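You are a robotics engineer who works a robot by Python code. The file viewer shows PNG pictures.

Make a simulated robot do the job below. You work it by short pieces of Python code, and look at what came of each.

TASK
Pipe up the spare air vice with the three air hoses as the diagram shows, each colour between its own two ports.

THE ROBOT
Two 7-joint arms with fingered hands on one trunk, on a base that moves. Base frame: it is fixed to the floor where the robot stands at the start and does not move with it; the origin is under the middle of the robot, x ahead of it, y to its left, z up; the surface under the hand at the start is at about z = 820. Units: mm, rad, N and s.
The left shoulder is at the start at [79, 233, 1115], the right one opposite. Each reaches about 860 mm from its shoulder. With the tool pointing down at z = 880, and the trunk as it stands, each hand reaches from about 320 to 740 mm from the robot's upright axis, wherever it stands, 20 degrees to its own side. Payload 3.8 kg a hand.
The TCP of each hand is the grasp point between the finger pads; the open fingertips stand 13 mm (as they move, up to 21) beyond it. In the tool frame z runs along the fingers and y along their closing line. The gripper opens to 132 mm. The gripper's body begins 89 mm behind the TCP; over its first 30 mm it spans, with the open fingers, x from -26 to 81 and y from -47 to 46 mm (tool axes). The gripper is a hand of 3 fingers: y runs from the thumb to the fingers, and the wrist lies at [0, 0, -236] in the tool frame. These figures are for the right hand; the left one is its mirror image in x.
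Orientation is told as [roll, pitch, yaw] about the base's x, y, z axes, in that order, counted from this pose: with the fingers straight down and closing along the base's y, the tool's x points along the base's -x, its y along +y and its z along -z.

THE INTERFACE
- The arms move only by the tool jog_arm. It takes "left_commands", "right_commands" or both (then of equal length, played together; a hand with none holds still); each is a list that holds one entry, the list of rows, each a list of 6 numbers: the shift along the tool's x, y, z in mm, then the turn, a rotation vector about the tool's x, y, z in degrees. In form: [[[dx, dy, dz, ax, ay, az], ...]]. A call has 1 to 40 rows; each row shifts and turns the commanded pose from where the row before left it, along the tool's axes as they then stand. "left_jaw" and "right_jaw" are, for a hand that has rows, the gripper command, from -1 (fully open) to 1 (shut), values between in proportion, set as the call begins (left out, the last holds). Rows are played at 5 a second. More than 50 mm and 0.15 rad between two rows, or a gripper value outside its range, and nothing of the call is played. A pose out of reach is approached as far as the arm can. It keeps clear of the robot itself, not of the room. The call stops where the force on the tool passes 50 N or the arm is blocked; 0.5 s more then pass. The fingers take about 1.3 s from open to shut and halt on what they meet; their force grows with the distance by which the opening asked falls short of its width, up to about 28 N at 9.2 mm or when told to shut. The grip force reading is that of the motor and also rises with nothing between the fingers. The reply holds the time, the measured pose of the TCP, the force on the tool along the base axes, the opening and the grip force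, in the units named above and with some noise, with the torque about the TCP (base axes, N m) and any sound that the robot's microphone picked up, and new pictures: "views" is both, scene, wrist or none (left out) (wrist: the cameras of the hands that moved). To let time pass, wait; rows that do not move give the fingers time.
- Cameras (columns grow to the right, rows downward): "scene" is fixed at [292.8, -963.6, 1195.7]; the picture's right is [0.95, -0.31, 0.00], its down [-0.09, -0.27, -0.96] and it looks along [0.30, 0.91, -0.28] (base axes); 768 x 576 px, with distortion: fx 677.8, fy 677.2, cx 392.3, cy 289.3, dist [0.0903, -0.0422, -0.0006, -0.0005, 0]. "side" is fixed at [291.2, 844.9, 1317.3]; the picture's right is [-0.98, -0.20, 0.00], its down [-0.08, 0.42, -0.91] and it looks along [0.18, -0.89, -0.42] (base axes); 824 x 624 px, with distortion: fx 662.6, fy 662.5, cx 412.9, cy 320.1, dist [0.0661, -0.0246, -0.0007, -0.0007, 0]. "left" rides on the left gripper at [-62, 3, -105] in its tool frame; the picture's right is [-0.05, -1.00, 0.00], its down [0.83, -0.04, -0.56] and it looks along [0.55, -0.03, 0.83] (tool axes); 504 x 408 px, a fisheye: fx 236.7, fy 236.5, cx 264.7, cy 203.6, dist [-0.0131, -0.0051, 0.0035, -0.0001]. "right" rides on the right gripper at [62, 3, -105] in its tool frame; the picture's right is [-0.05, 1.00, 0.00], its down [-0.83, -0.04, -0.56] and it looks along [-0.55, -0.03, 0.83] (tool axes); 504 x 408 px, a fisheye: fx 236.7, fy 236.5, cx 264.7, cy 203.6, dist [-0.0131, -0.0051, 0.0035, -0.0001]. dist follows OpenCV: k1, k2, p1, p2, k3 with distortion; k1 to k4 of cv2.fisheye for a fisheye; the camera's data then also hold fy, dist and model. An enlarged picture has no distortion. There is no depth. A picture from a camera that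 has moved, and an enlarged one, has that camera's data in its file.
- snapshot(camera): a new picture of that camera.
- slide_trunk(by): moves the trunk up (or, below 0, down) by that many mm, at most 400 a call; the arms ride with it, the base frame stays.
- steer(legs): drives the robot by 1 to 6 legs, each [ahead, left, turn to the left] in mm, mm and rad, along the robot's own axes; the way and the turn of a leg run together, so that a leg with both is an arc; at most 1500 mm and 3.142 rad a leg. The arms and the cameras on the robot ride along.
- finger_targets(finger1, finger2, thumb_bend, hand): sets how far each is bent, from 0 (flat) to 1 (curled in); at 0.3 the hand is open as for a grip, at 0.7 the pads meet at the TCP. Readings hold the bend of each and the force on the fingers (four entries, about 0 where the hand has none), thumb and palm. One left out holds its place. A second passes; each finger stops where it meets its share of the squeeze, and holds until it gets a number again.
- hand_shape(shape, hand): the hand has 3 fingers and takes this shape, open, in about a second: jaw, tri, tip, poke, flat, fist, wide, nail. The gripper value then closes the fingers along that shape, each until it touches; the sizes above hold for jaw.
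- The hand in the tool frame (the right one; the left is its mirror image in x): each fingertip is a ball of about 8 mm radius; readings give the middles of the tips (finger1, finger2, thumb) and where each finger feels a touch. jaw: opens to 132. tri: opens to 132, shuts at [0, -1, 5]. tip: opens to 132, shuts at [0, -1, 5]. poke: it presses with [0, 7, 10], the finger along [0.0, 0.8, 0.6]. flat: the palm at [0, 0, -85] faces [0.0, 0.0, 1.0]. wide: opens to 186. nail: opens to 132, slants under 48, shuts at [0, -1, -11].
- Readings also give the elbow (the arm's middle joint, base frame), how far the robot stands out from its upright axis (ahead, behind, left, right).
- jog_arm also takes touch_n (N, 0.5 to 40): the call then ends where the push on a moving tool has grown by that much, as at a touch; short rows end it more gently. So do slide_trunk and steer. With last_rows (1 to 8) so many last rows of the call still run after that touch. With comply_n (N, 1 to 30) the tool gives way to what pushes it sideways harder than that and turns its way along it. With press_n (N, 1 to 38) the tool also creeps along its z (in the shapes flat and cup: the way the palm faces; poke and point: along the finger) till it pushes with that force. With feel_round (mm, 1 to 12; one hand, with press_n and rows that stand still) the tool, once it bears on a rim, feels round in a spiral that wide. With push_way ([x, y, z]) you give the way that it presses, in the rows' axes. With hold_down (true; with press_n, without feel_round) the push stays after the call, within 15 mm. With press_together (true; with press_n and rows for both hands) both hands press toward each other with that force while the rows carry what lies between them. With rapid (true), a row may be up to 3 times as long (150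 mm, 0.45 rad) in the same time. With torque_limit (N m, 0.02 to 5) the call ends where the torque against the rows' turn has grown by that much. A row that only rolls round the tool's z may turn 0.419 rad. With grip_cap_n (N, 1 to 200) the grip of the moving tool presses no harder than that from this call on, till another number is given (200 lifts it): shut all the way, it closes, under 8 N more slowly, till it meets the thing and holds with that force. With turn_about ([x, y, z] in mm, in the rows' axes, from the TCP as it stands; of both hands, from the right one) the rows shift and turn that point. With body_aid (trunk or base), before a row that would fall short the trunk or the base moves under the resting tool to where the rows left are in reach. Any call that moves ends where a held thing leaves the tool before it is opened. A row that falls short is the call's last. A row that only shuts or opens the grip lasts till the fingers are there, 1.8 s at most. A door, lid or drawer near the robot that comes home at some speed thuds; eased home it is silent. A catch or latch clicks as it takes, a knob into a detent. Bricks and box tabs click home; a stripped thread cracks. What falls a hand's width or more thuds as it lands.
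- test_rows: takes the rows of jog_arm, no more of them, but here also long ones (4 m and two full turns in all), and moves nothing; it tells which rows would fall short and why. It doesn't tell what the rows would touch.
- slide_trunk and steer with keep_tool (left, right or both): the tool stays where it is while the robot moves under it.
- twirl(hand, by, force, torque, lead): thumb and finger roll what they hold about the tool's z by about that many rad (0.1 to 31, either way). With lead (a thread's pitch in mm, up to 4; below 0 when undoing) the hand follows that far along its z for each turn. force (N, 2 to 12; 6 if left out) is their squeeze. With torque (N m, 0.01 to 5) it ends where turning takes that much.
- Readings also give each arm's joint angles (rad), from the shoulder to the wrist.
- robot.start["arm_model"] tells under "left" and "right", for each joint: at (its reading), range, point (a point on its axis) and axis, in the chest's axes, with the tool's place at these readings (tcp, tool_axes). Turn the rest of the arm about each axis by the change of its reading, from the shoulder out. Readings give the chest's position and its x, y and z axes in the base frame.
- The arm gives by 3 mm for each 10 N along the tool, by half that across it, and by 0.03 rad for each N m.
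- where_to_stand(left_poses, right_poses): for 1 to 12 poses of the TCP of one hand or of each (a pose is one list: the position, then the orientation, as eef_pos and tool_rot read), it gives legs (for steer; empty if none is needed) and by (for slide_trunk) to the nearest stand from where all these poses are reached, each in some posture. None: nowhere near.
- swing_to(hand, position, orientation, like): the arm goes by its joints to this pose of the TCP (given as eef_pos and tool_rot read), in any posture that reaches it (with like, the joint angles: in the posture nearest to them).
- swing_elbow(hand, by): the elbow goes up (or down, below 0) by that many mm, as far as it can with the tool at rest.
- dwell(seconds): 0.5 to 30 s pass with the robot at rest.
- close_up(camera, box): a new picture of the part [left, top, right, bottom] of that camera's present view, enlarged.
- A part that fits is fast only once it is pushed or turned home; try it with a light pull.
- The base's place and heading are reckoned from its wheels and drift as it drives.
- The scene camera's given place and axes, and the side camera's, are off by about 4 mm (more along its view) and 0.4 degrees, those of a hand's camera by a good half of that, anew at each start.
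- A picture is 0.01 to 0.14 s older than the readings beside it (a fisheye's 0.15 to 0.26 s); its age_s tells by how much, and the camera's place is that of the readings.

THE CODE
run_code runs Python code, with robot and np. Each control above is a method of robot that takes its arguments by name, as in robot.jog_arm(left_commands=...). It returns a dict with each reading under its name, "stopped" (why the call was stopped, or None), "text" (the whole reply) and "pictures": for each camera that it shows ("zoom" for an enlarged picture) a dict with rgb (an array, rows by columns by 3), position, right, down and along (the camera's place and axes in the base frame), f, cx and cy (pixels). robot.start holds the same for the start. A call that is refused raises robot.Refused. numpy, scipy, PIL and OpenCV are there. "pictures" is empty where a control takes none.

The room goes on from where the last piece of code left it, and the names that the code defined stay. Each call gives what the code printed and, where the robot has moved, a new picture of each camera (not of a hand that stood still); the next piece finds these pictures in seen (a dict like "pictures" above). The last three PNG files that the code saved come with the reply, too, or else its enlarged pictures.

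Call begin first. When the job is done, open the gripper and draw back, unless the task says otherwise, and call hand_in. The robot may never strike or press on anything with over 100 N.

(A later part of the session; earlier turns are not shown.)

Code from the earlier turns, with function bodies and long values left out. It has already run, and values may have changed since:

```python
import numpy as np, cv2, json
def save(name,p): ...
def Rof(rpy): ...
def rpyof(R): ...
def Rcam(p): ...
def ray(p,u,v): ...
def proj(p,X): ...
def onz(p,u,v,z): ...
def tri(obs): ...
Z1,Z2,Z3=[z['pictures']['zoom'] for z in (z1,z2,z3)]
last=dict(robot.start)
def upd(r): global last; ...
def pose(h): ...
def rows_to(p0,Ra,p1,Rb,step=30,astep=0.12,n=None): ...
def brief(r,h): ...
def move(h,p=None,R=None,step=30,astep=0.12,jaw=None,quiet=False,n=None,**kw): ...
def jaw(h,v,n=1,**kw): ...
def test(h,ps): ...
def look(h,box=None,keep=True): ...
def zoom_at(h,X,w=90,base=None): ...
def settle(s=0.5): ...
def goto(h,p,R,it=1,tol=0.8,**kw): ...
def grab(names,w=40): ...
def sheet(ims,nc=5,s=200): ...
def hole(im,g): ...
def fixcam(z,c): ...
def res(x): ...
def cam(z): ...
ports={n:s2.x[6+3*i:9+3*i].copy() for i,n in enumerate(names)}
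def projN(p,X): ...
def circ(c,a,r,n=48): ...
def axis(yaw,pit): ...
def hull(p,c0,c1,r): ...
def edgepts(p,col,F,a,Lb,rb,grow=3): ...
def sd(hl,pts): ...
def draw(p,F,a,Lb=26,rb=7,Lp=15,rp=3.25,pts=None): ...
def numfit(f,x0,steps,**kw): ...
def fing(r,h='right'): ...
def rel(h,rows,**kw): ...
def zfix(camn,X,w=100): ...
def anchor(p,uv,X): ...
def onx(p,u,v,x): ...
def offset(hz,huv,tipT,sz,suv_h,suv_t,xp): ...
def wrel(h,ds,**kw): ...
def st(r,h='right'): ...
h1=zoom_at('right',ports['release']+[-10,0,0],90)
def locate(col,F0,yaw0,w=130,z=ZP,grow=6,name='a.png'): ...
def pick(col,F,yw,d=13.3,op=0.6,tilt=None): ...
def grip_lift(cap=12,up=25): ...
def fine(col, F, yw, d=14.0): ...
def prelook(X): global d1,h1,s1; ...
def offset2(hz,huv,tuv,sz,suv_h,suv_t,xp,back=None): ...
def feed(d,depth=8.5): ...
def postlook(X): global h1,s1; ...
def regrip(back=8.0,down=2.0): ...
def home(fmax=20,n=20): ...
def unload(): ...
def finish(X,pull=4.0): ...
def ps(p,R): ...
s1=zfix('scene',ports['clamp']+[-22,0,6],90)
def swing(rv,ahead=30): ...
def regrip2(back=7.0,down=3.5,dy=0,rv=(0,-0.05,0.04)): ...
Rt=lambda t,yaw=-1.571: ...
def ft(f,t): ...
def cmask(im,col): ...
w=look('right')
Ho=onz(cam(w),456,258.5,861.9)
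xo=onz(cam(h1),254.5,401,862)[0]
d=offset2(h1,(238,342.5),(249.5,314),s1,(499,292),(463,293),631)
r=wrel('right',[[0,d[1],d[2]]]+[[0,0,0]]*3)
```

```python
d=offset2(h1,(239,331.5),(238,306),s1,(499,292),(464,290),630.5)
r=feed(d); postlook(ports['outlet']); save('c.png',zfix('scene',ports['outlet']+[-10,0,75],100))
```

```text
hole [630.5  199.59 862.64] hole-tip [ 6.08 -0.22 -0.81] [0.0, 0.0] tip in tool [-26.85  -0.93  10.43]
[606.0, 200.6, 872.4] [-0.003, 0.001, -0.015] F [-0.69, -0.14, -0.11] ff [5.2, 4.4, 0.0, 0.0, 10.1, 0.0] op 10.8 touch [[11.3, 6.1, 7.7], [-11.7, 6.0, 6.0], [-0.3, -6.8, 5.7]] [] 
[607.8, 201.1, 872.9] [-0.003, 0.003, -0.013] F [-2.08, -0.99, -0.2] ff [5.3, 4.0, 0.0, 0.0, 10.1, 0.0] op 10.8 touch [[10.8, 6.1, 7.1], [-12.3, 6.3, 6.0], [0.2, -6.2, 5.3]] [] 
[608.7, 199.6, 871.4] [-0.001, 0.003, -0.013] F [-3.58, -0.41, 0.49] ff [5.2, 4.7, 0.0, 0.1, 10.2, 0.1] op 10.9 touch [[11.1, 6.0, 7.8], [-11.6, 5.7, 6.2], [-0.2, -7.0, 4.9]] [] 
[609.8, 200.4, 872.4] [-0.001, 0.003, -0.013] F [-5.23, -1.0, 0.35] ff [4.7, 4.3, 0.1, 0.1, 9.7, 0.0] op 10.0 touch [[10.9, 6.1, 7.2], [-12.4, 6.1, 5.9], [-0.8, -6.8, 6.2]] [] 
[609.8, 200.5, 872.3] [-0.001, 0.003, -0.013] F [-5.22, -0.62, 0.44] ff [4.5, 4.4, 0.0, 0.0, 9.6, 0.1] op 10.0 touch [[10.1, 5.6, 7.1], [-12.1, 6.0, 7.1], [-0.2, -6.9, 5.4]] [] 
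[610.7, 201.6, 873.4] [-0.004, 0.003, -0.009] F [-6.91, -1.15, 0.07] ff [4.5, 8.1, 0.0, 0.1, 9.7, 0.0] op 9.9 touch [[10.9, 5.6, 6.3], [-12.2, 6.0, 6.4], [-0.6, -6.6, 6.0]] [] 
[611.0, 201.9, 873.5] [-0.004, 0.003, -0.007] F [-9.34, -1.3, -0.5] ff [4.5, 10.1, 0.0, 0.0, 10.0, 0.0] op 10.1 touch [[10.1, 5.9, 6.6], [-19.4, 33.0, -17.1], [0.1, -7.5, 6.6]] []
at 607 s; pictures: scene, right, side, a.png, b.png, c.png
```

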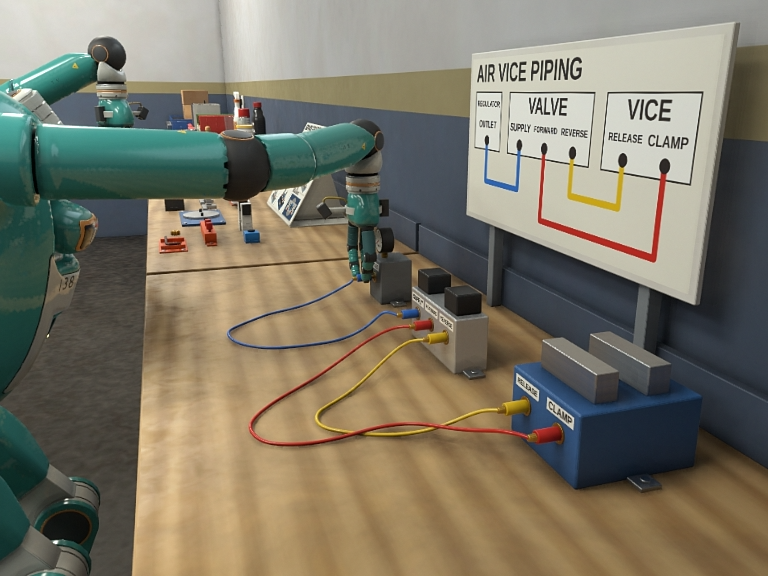

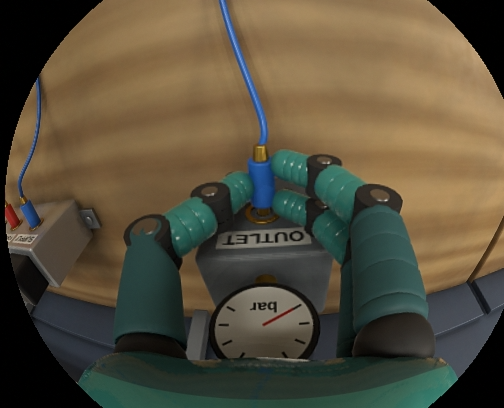

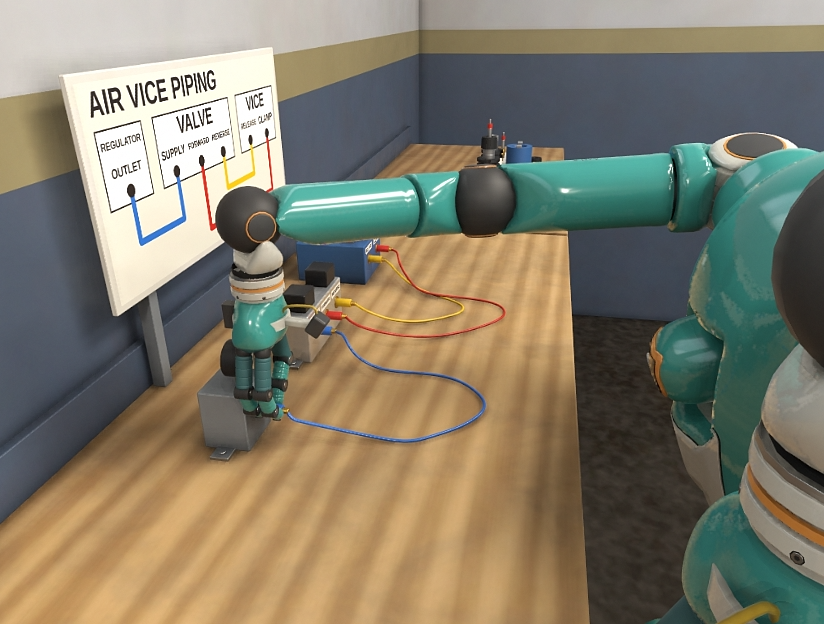

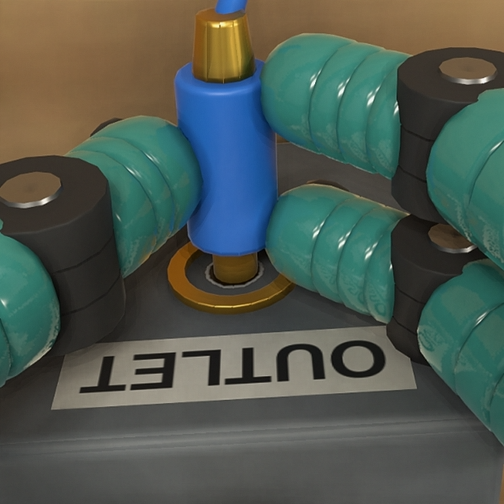

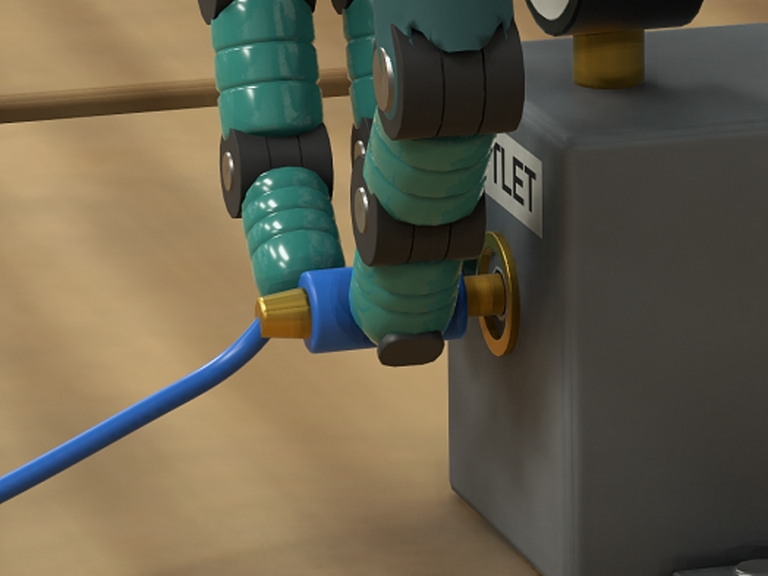

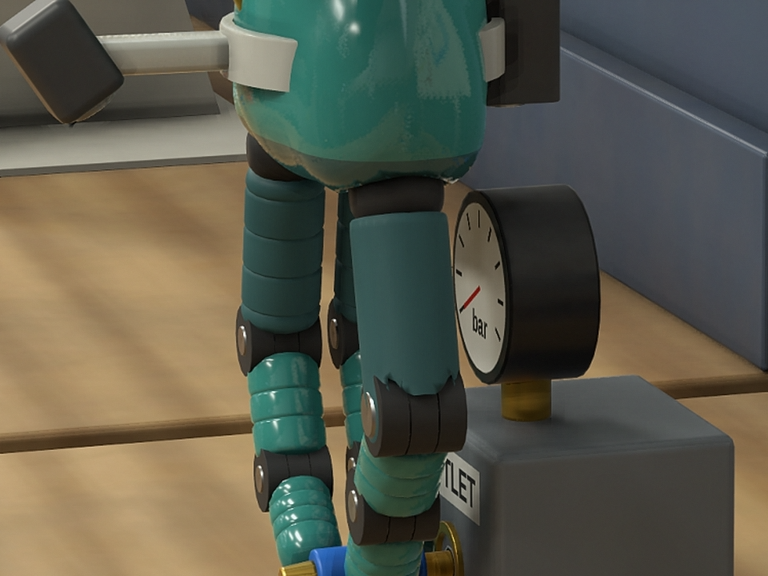

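```python
regrip2(back=7.5,down=3.5,dy=-0.6,rv=(0,-0.07,0.04))
postlook(ports['outlet'])
```

```text
[610.5, 201.3, 873.4] [-0.004, 0.002, -0.014] F [-1.26, 0.29, -0.69] ff [4.6, 7.5, 0.0, 0.0, 9.4, 0.0] op 10.1 touch [[10.7, 5.5, 6.7], [-12.3, 6.7, 5.5], [-0.3, -7.2, 5.8]] [] 
[610.2, 201.1, 873.5] [-0.002, 0.002, -0.015] F [-1.26, -0.29, -0.09] ff [0.0, 1.2, 0.0, 0.1, 0.0, 0.0] op 19.2 touch [None, [-19.2, 35.9, -10.7], None] [] 
[601.8, 199.1, 868.1] [0.003, -0.066, 0.028] F [-0.05, 0.02, 0.03] ff [0.0, 0.0, 0.0, 0.0, 0.1, 0.1] op 20.4 touch None [] 
[601.7, 199.3, 868.2] [0.003, -0.064, 0.028] F [-0.13, 0.04, 0.03] ff [5.9, 7.0, 0.0, 0.0, 13.5, 0.0] op 6.6 touch [[10.1, 4.3, 5.9], [-10.5, 6.9, 5.4], [0.0, -7.7, 5.5]] [] 
[[12.0, 9.0, 5.3], [-11.8, 12.0, 4.9], [-0.2, -12.4, 3.8]]
at 613 s; pictures: scene, right, side, c.png, a.png, b.png
```

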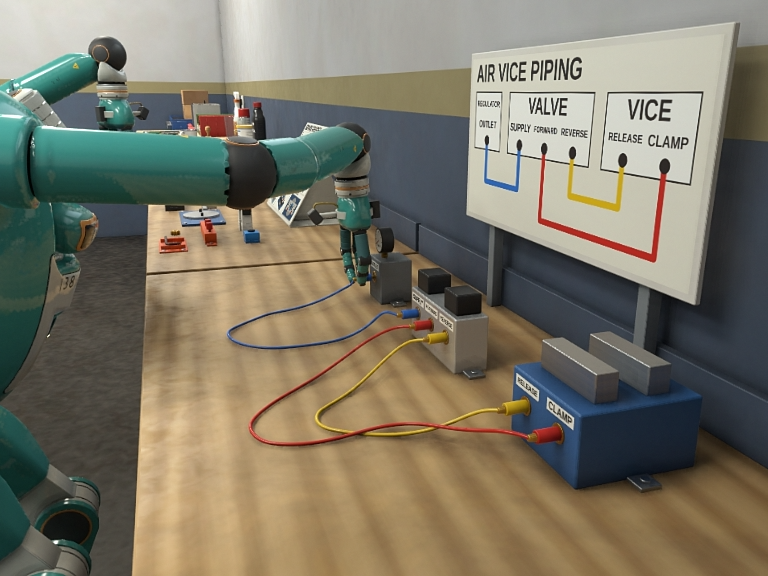

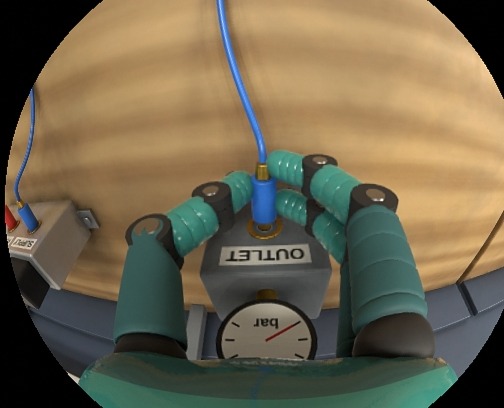

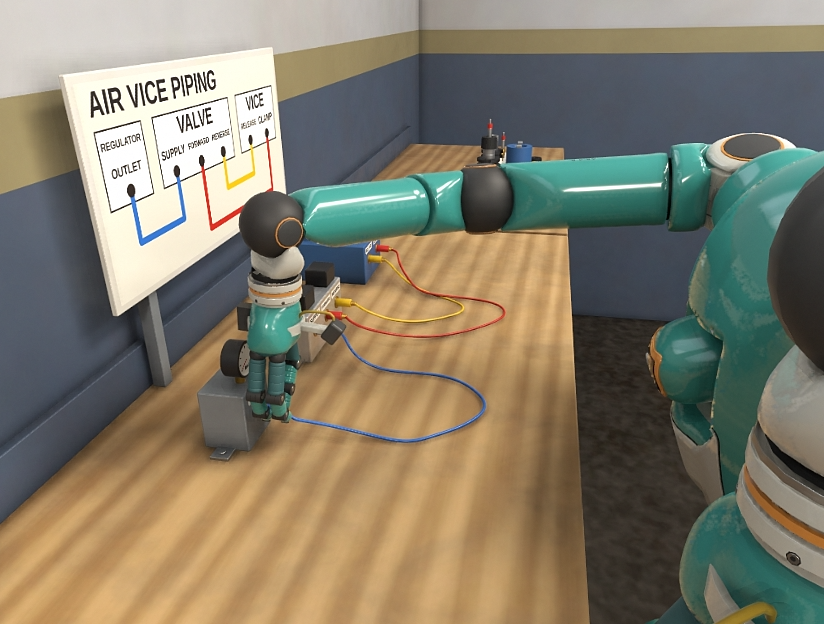

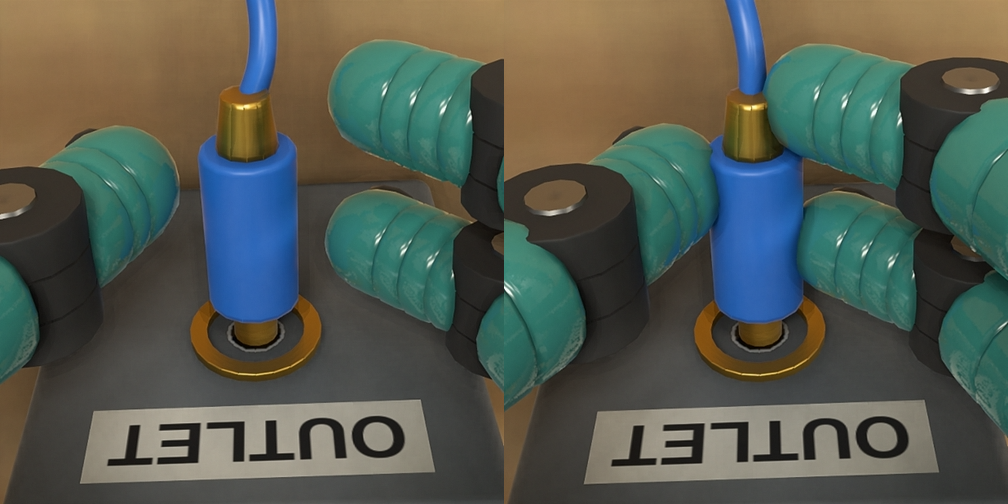

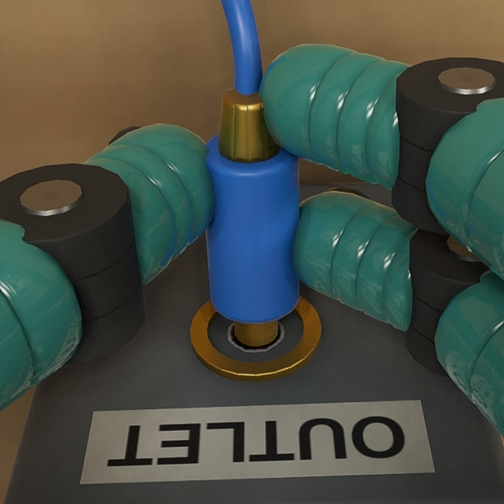

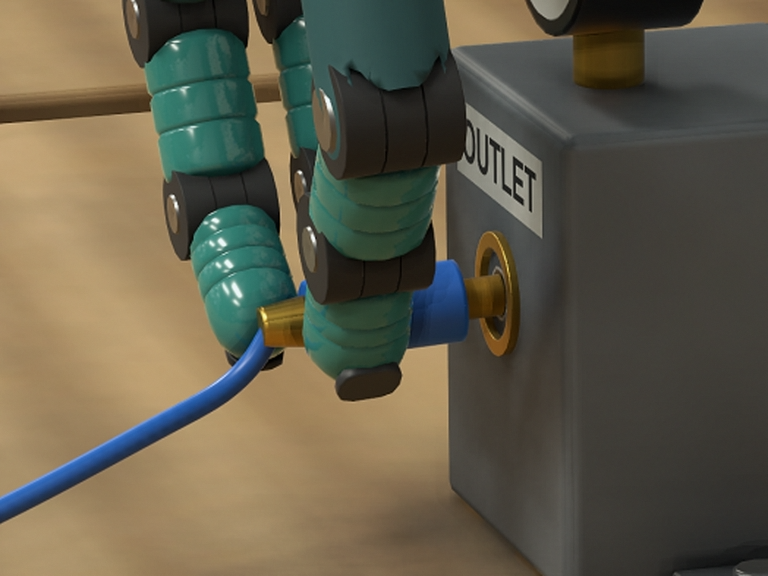

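```python
swing([0,0.03,0])
ok=home(fmax=21); print(ok)
if ok and last['right_mean force'][0]>-15: home(fmax=15.5,n=3)
postlook(ports['outlet']); save('c.png',zfix('scene',ports['outlet']+[-10,0,75],100))
```

```text
[603.0, 200.3, 869.9] [0.002, -0.039, 0.028] F [-3.01, -1.36, 0.22] ff [6.4, 6.8, 0.0, 0.1, 14.7, 0.0] op 6.6 touch [[10.9, 4.4, 5.5], [-11.0, 6.4, 5.0], [-0.2, -6.7, 4.3]] [] 
[603.5, 200.0, 869.6] [0.004, -0.039, 0.028] F [-4.22, -0.72, 0.35] ff [6.1, 7.0, 0.0, 0.0, 14.6, 0.0] op 6.6 touch [[10.7, 3.7, 5.0], [-10.4, 6.4, 4.9], [0.7, -6.6, 4.4]] [] 
[602.6, 200.4, 868.8] [0.002, -0.039, 0.029] F [-5.11, -1.47, 0.02] ff [6.2, 6.8, 0.0, 0.0, 14.9, 0.1] op 6.6 touch [[10.6, 3.8, 5.6], [-11.2, 6.0, 5.0], [0.7, -7.2, 4.9]] [] 
[604.1, 200.8, 869.0] [0.004, -0.033, 0.029] F [-7.31, -0.37, -0.16] ff [6.1, 7.6, 0.0, 0.0, 14.5, 0.0] op 6.6 touch [[10.5, 4.5, 4.6], [-11.4, 5.2, 5.2], [-0.3, -6.7, 4.7]] [] 
[605.7, 200.8, 870.2] [0.002, -0.033, 0.029] F [-9.21, -1.31, -0.1] ff [6.3, 7.0, 0.0, 0.0, 15.0, 0.1] op 6.6 touch [[10.7, 4.4, 5.3], [-11.1, 5.4, 4.8], [0.3, -7.0, 4.6]] [] 
[605.8, 200.1, 871.5] [0.001, -0.033, 0.03] F [-10.68, -2.01, -0.79] ff [6.3, 6.6, 0.0, 0.0, 15.1, 0.0] op 6.6 touch [[10.1, 3.5, 5.0], [-11.0, 6.4, 5.3], [0.1, -6.7, 5.2]] [] 
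[606.3, 200.1, 871.3] [0.001, -0.031, 0.03] F [-11.37, -2.08, -0.21] ff [6.4, 6.7, 0.0, 0.1, 15.3, 0.0] op 6.6 touch [[10.6, 4.4, 4.6], [-10.7, 6.2, 5.1], [0.6, -6.7, 5.0]] [] 
[606.8, 200.5, 870.0] [0.002, -0.03, 0.031] F [-14.13, -1.87, -0.32] ff [6.7, 6.8, 0.0, 0.0, 15.3, 0.0] op 6.6 touch [[11.6, 3.9, 5.0], [-11.6, 6.4, 5.7], [0.3, -6.9, 5.1]] [] 
[607.1, 200.5, 869.7] [0.003, -0.03, 0.032] F [-14.93, -1.93, -0.21] ff [6.8, 6.7, 0.1, 0.1, 15.5, 0.1] op 6.6 touch [[11.5, 4.6, 5.2], [-11.0, 6.3, 5.0], [0.1, -6.9, 5.5]] [] 
[611.6, 201.4, 869.6] [0.002, -0.03, 0.03] F [-11.05, -1.73, -0.75] ff [6.8, 6.7, 0.1, 0.1, 15.3, 0.0] op 6.6 touch [[11.6, 3.9, 4.9], [-11.1, 5.9, 5.4], [0.1, -7.3, 4.0]] ['heard: snap'] 
[612.0, 201.3, 869.8] [0.002, -0.03, 0.03] F [-11.74, -1.86, -1.26] ff [6.8, 7.0, 0.0, 0.1, 15.2, 0.1] op 6.6 touch [[10.8, 4.4, 5.2], [-10.8, 6.4, 4.9], [0.6, -6.4, 5.0]] [] 
True
[611.8, 200.9, 869.8] [0.003, -0.029, 0.032] F [-15.77, -3.24, 0.45] ff [6.9, 6.9, 0.0, 0.0, 16.2, 0.0] op 6.6 touch [[9.9, 3.6, 5.2], [-11.5, 6.5, 5.2], [-0.4, -7.0, 4.9]] []
at 624 s; pictures: scene, right, side, a.png, b.png, c.png
```

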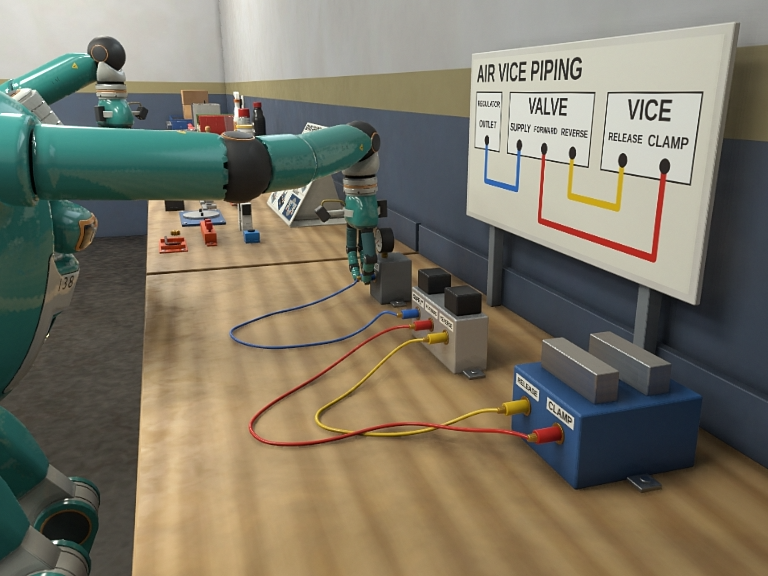

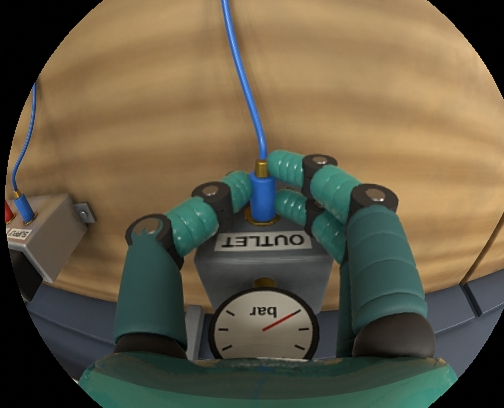

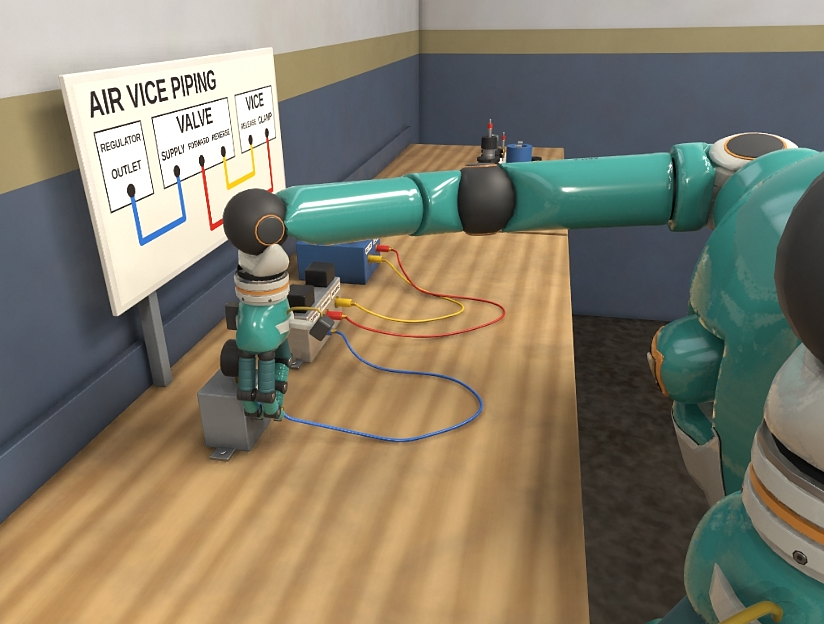

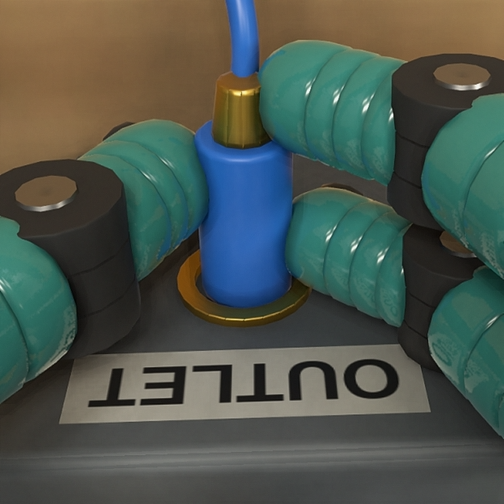

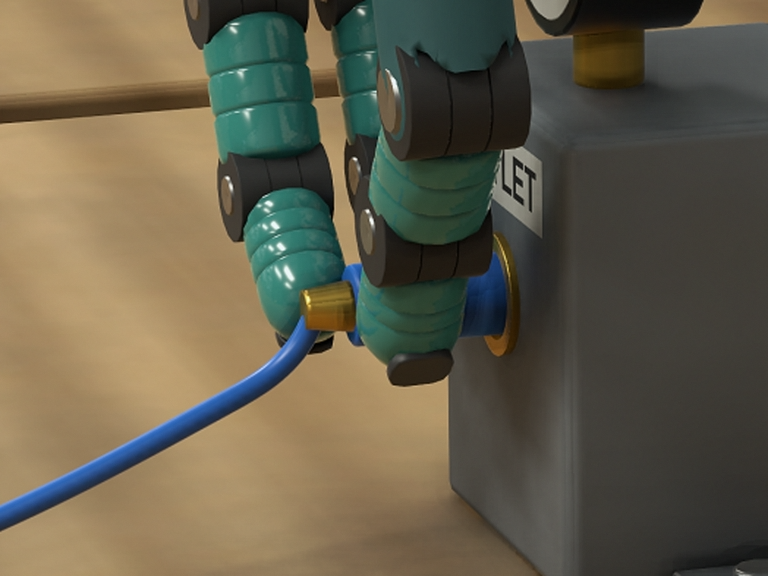

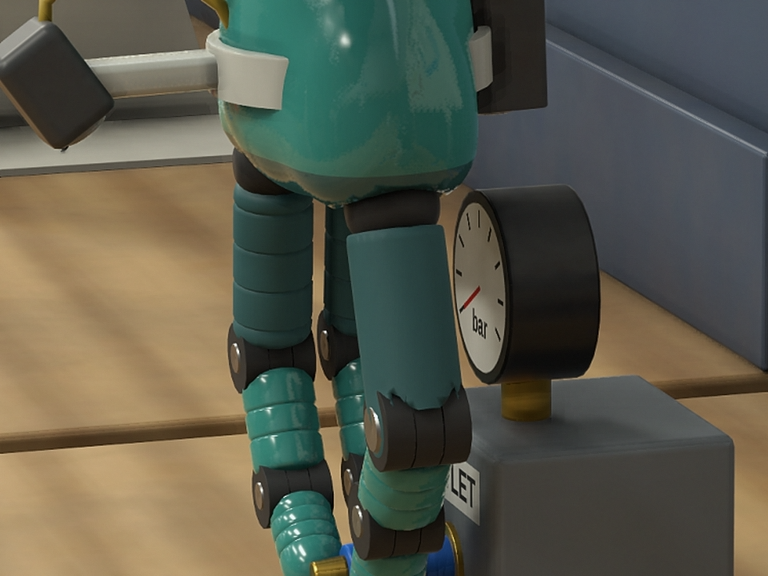

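```python
finish(ports['outlet'],pull=3)
goto('right',[540,170,960],Rof([0,0,0]),it=0)
goto('right',[420,0,1060],Rof([0,0,0]),it=0,jaw=-1)
r=jaw('left',-1,n=3); r=settle(3.0); st(r)
ims=[]
allp=dict(outlet=[631,187,862],supply=ports['supply'],forward=ports['forward'],reverse=ports['reverse'],release=ports['release'],clamp=ports['clamp'])
for cam_ in ('scene','side'):
    ims=[cv2.resize(zfix(cam_,np.array(X)+[-14,0,8],70)['rgb'],(480,360),interpolation=cv2.INTER_AREA) for X in allp.values()]
    save({'scene':'b.png','side':'c.png'}[cam_],np.vstack([np.hstack(ims[:3]),np.hstack(ims[3:])]))
save('a.png',robot.close_up(camera='scene',box=[200,200,720,520])['pictures']['zoom'])
```

```text
[610.7, 199.9, 868.5] [0.001, -0.04, 0.028] F [-1.0, -1.25, 2.05] ff [6.4, 7.6, 0.0, 0.1, 15.3, 0.0] op 6.7 touch [[10.9, 3.7, 5.2], [-11.9, 5.7, 5.6], [0.6, -6.7, 3.2]] [] 
[609.8, 201.8, 870.1] [0.001, -0.044, 0.028] F [5.05, -0.41, 0.54] ff [6.0, 7.5, 0.0, 0.0, 14.8, 0.0] op 6.7 touch [[11.0, 4.7, 4.7], [-11.6, 6.9, 5.5], [-0.4, -7.3, 4.7]] [] 
[609.9, 201.8, 870.1] [0.001, -0.044, 0.028] F [3.42, -0.63, 0.42] ff [6.2, 7.7, 0.0, 0.0, 14.7, 0.0] op 6.7 touch [[11.5, 3.8, 5.0], [-11.2, 6.2, 5.2], [-0.2, -7.6, 4.6]] [] 
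[609.5, 200.0, 868.1] [0.003, -0.04, 0.029] F [1.07, -0.09, 0.09] ff [0.0, 0.0, 0.0, 0.1, 0.0, 0.0] op 25.0 touch None [] 
[595.6, 200.5, 903.8] [0.003, -0.04, 0.029] F [-0.11, -0.1, 0.02] ff [0.0, 0.1, 0.1, 0.1, 0.0, 0.1] op 25.0 touch None [] 
right t 635.9 pos [541.4, 168.1, 956.4] rot [-0.003, 0.0, -0.005] F [-0.1, 0.4, 0.6] open 25.0 gf 0.1 stop None
right t 638.4 pos [422.9, 2.4, 1064.3] rot [-0.002, -0.004, 0.006] F [-0.1, 0.3, 0.2] open 130.3 gf 0.1 stop None
[422.7, 2.2, 1064.3] [-0.001, -0.004, 0.006] F [-0.12, -0.05, -0.15] ff [0.0, 0.0, 0.0, 0.0, 0.0, 0.0] op 130.3 touch None []
at 643 s; pictures: scene, right, left, side, b.png, c.png, a.png
```

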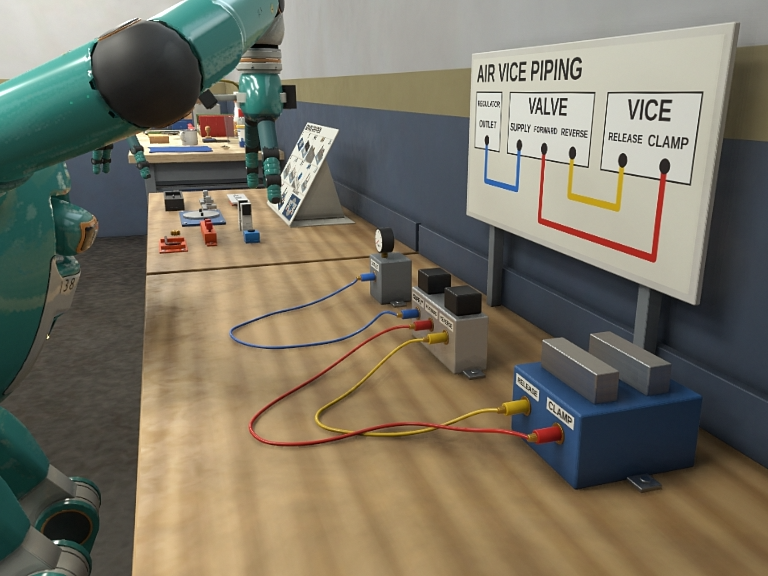

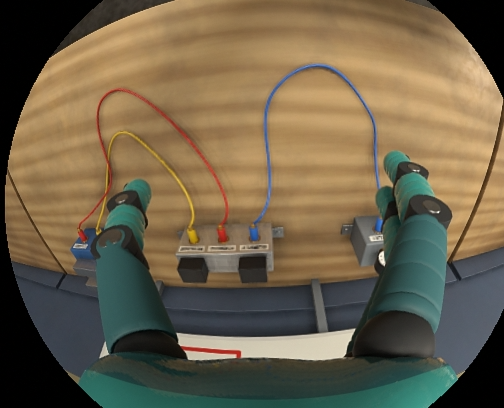

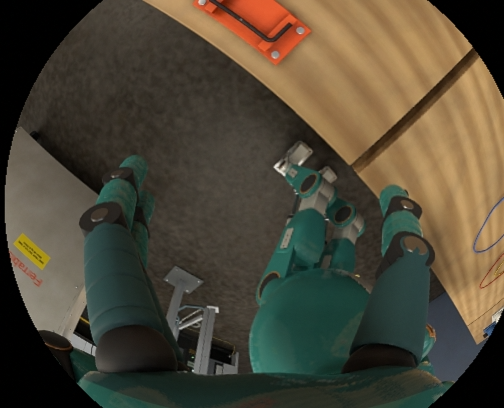

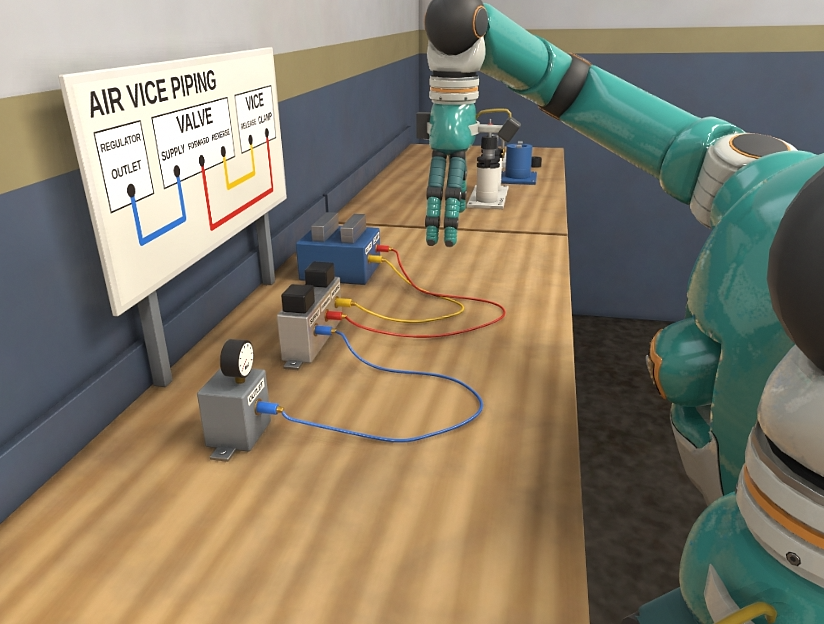

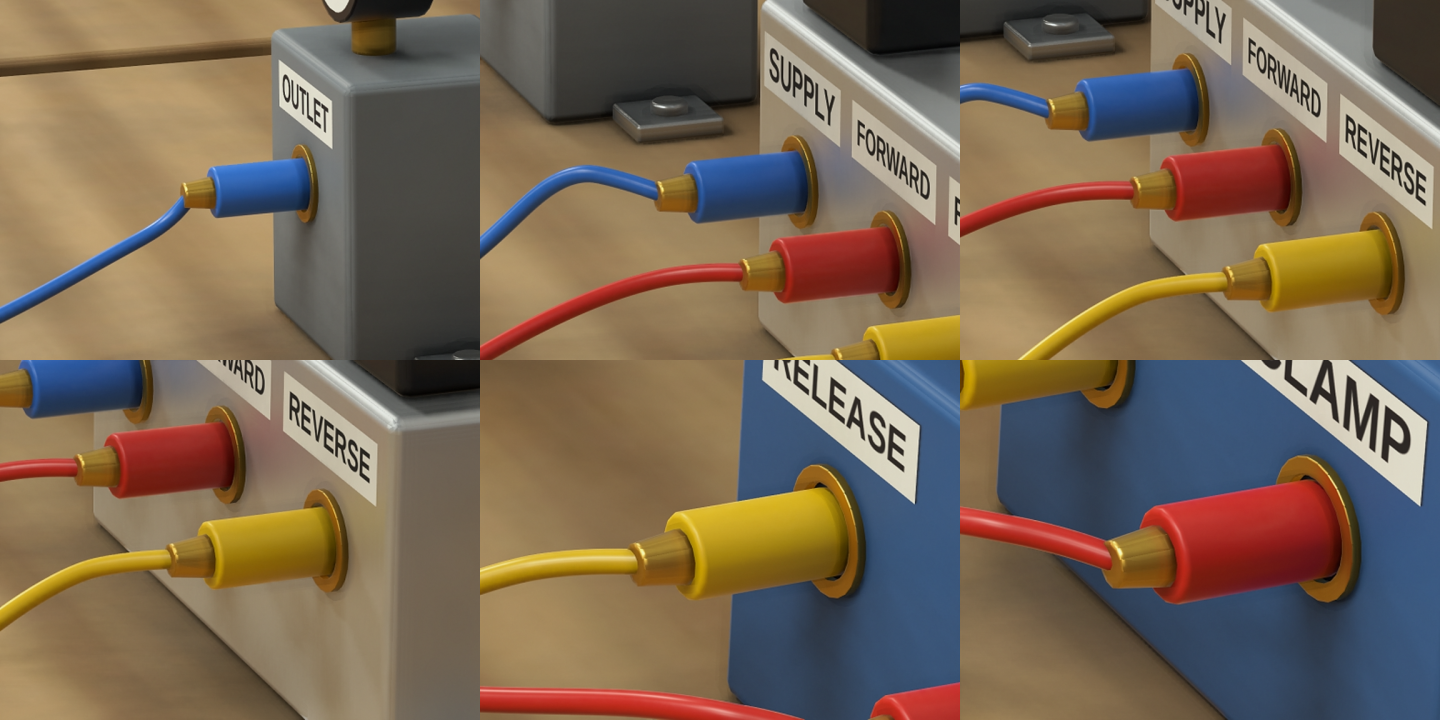

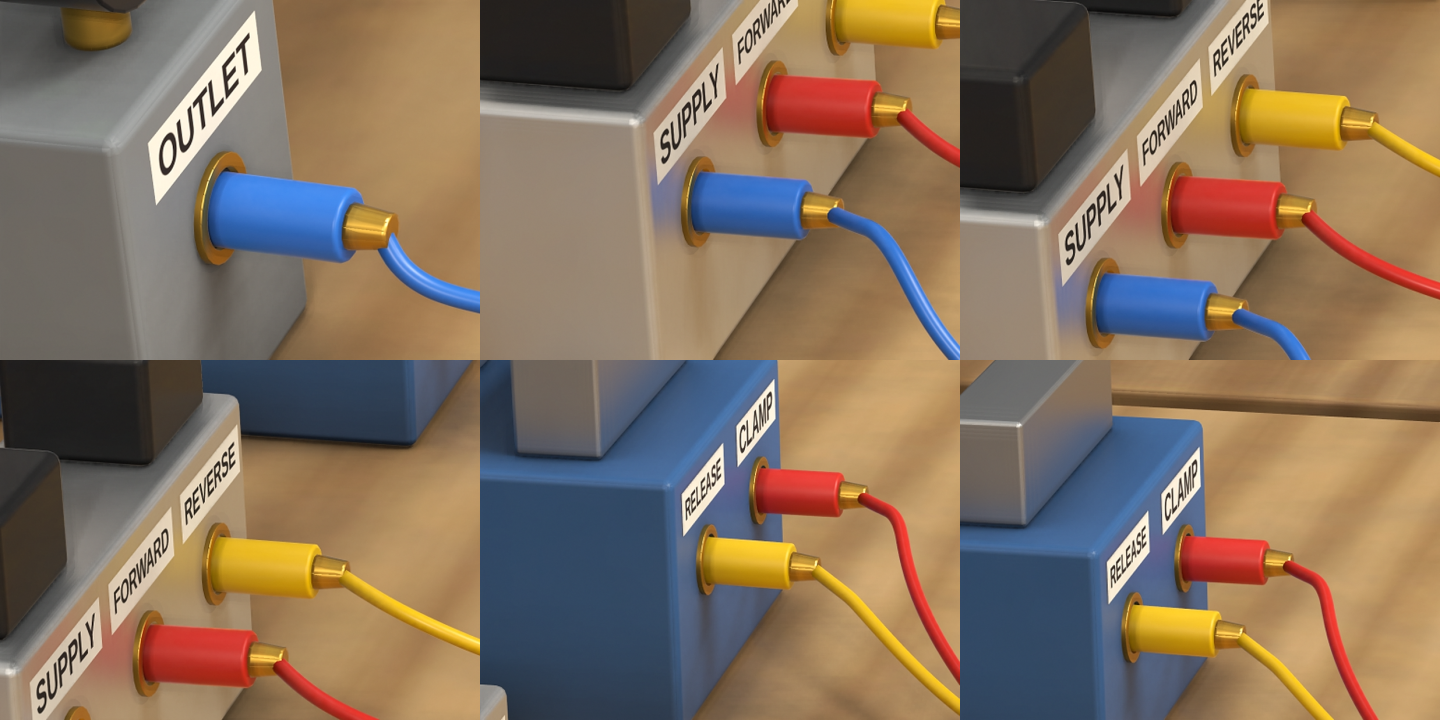

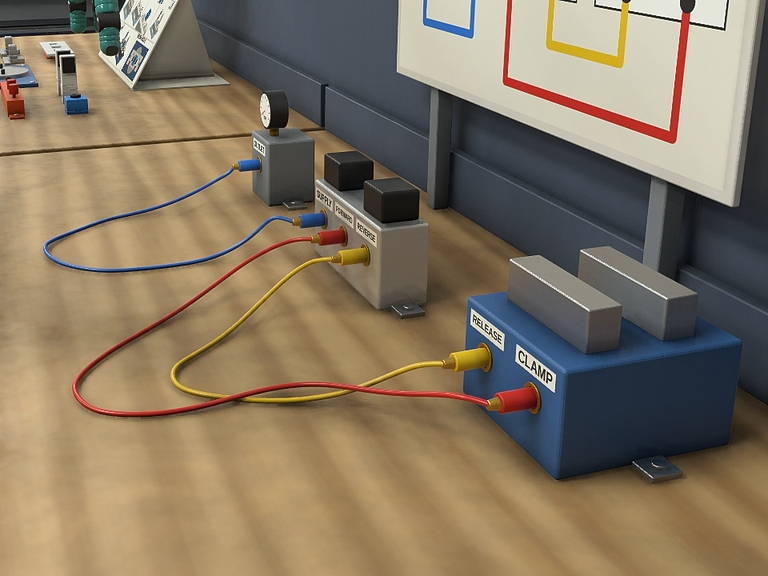

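Request:
hand_in()

```text
Handed in.
```

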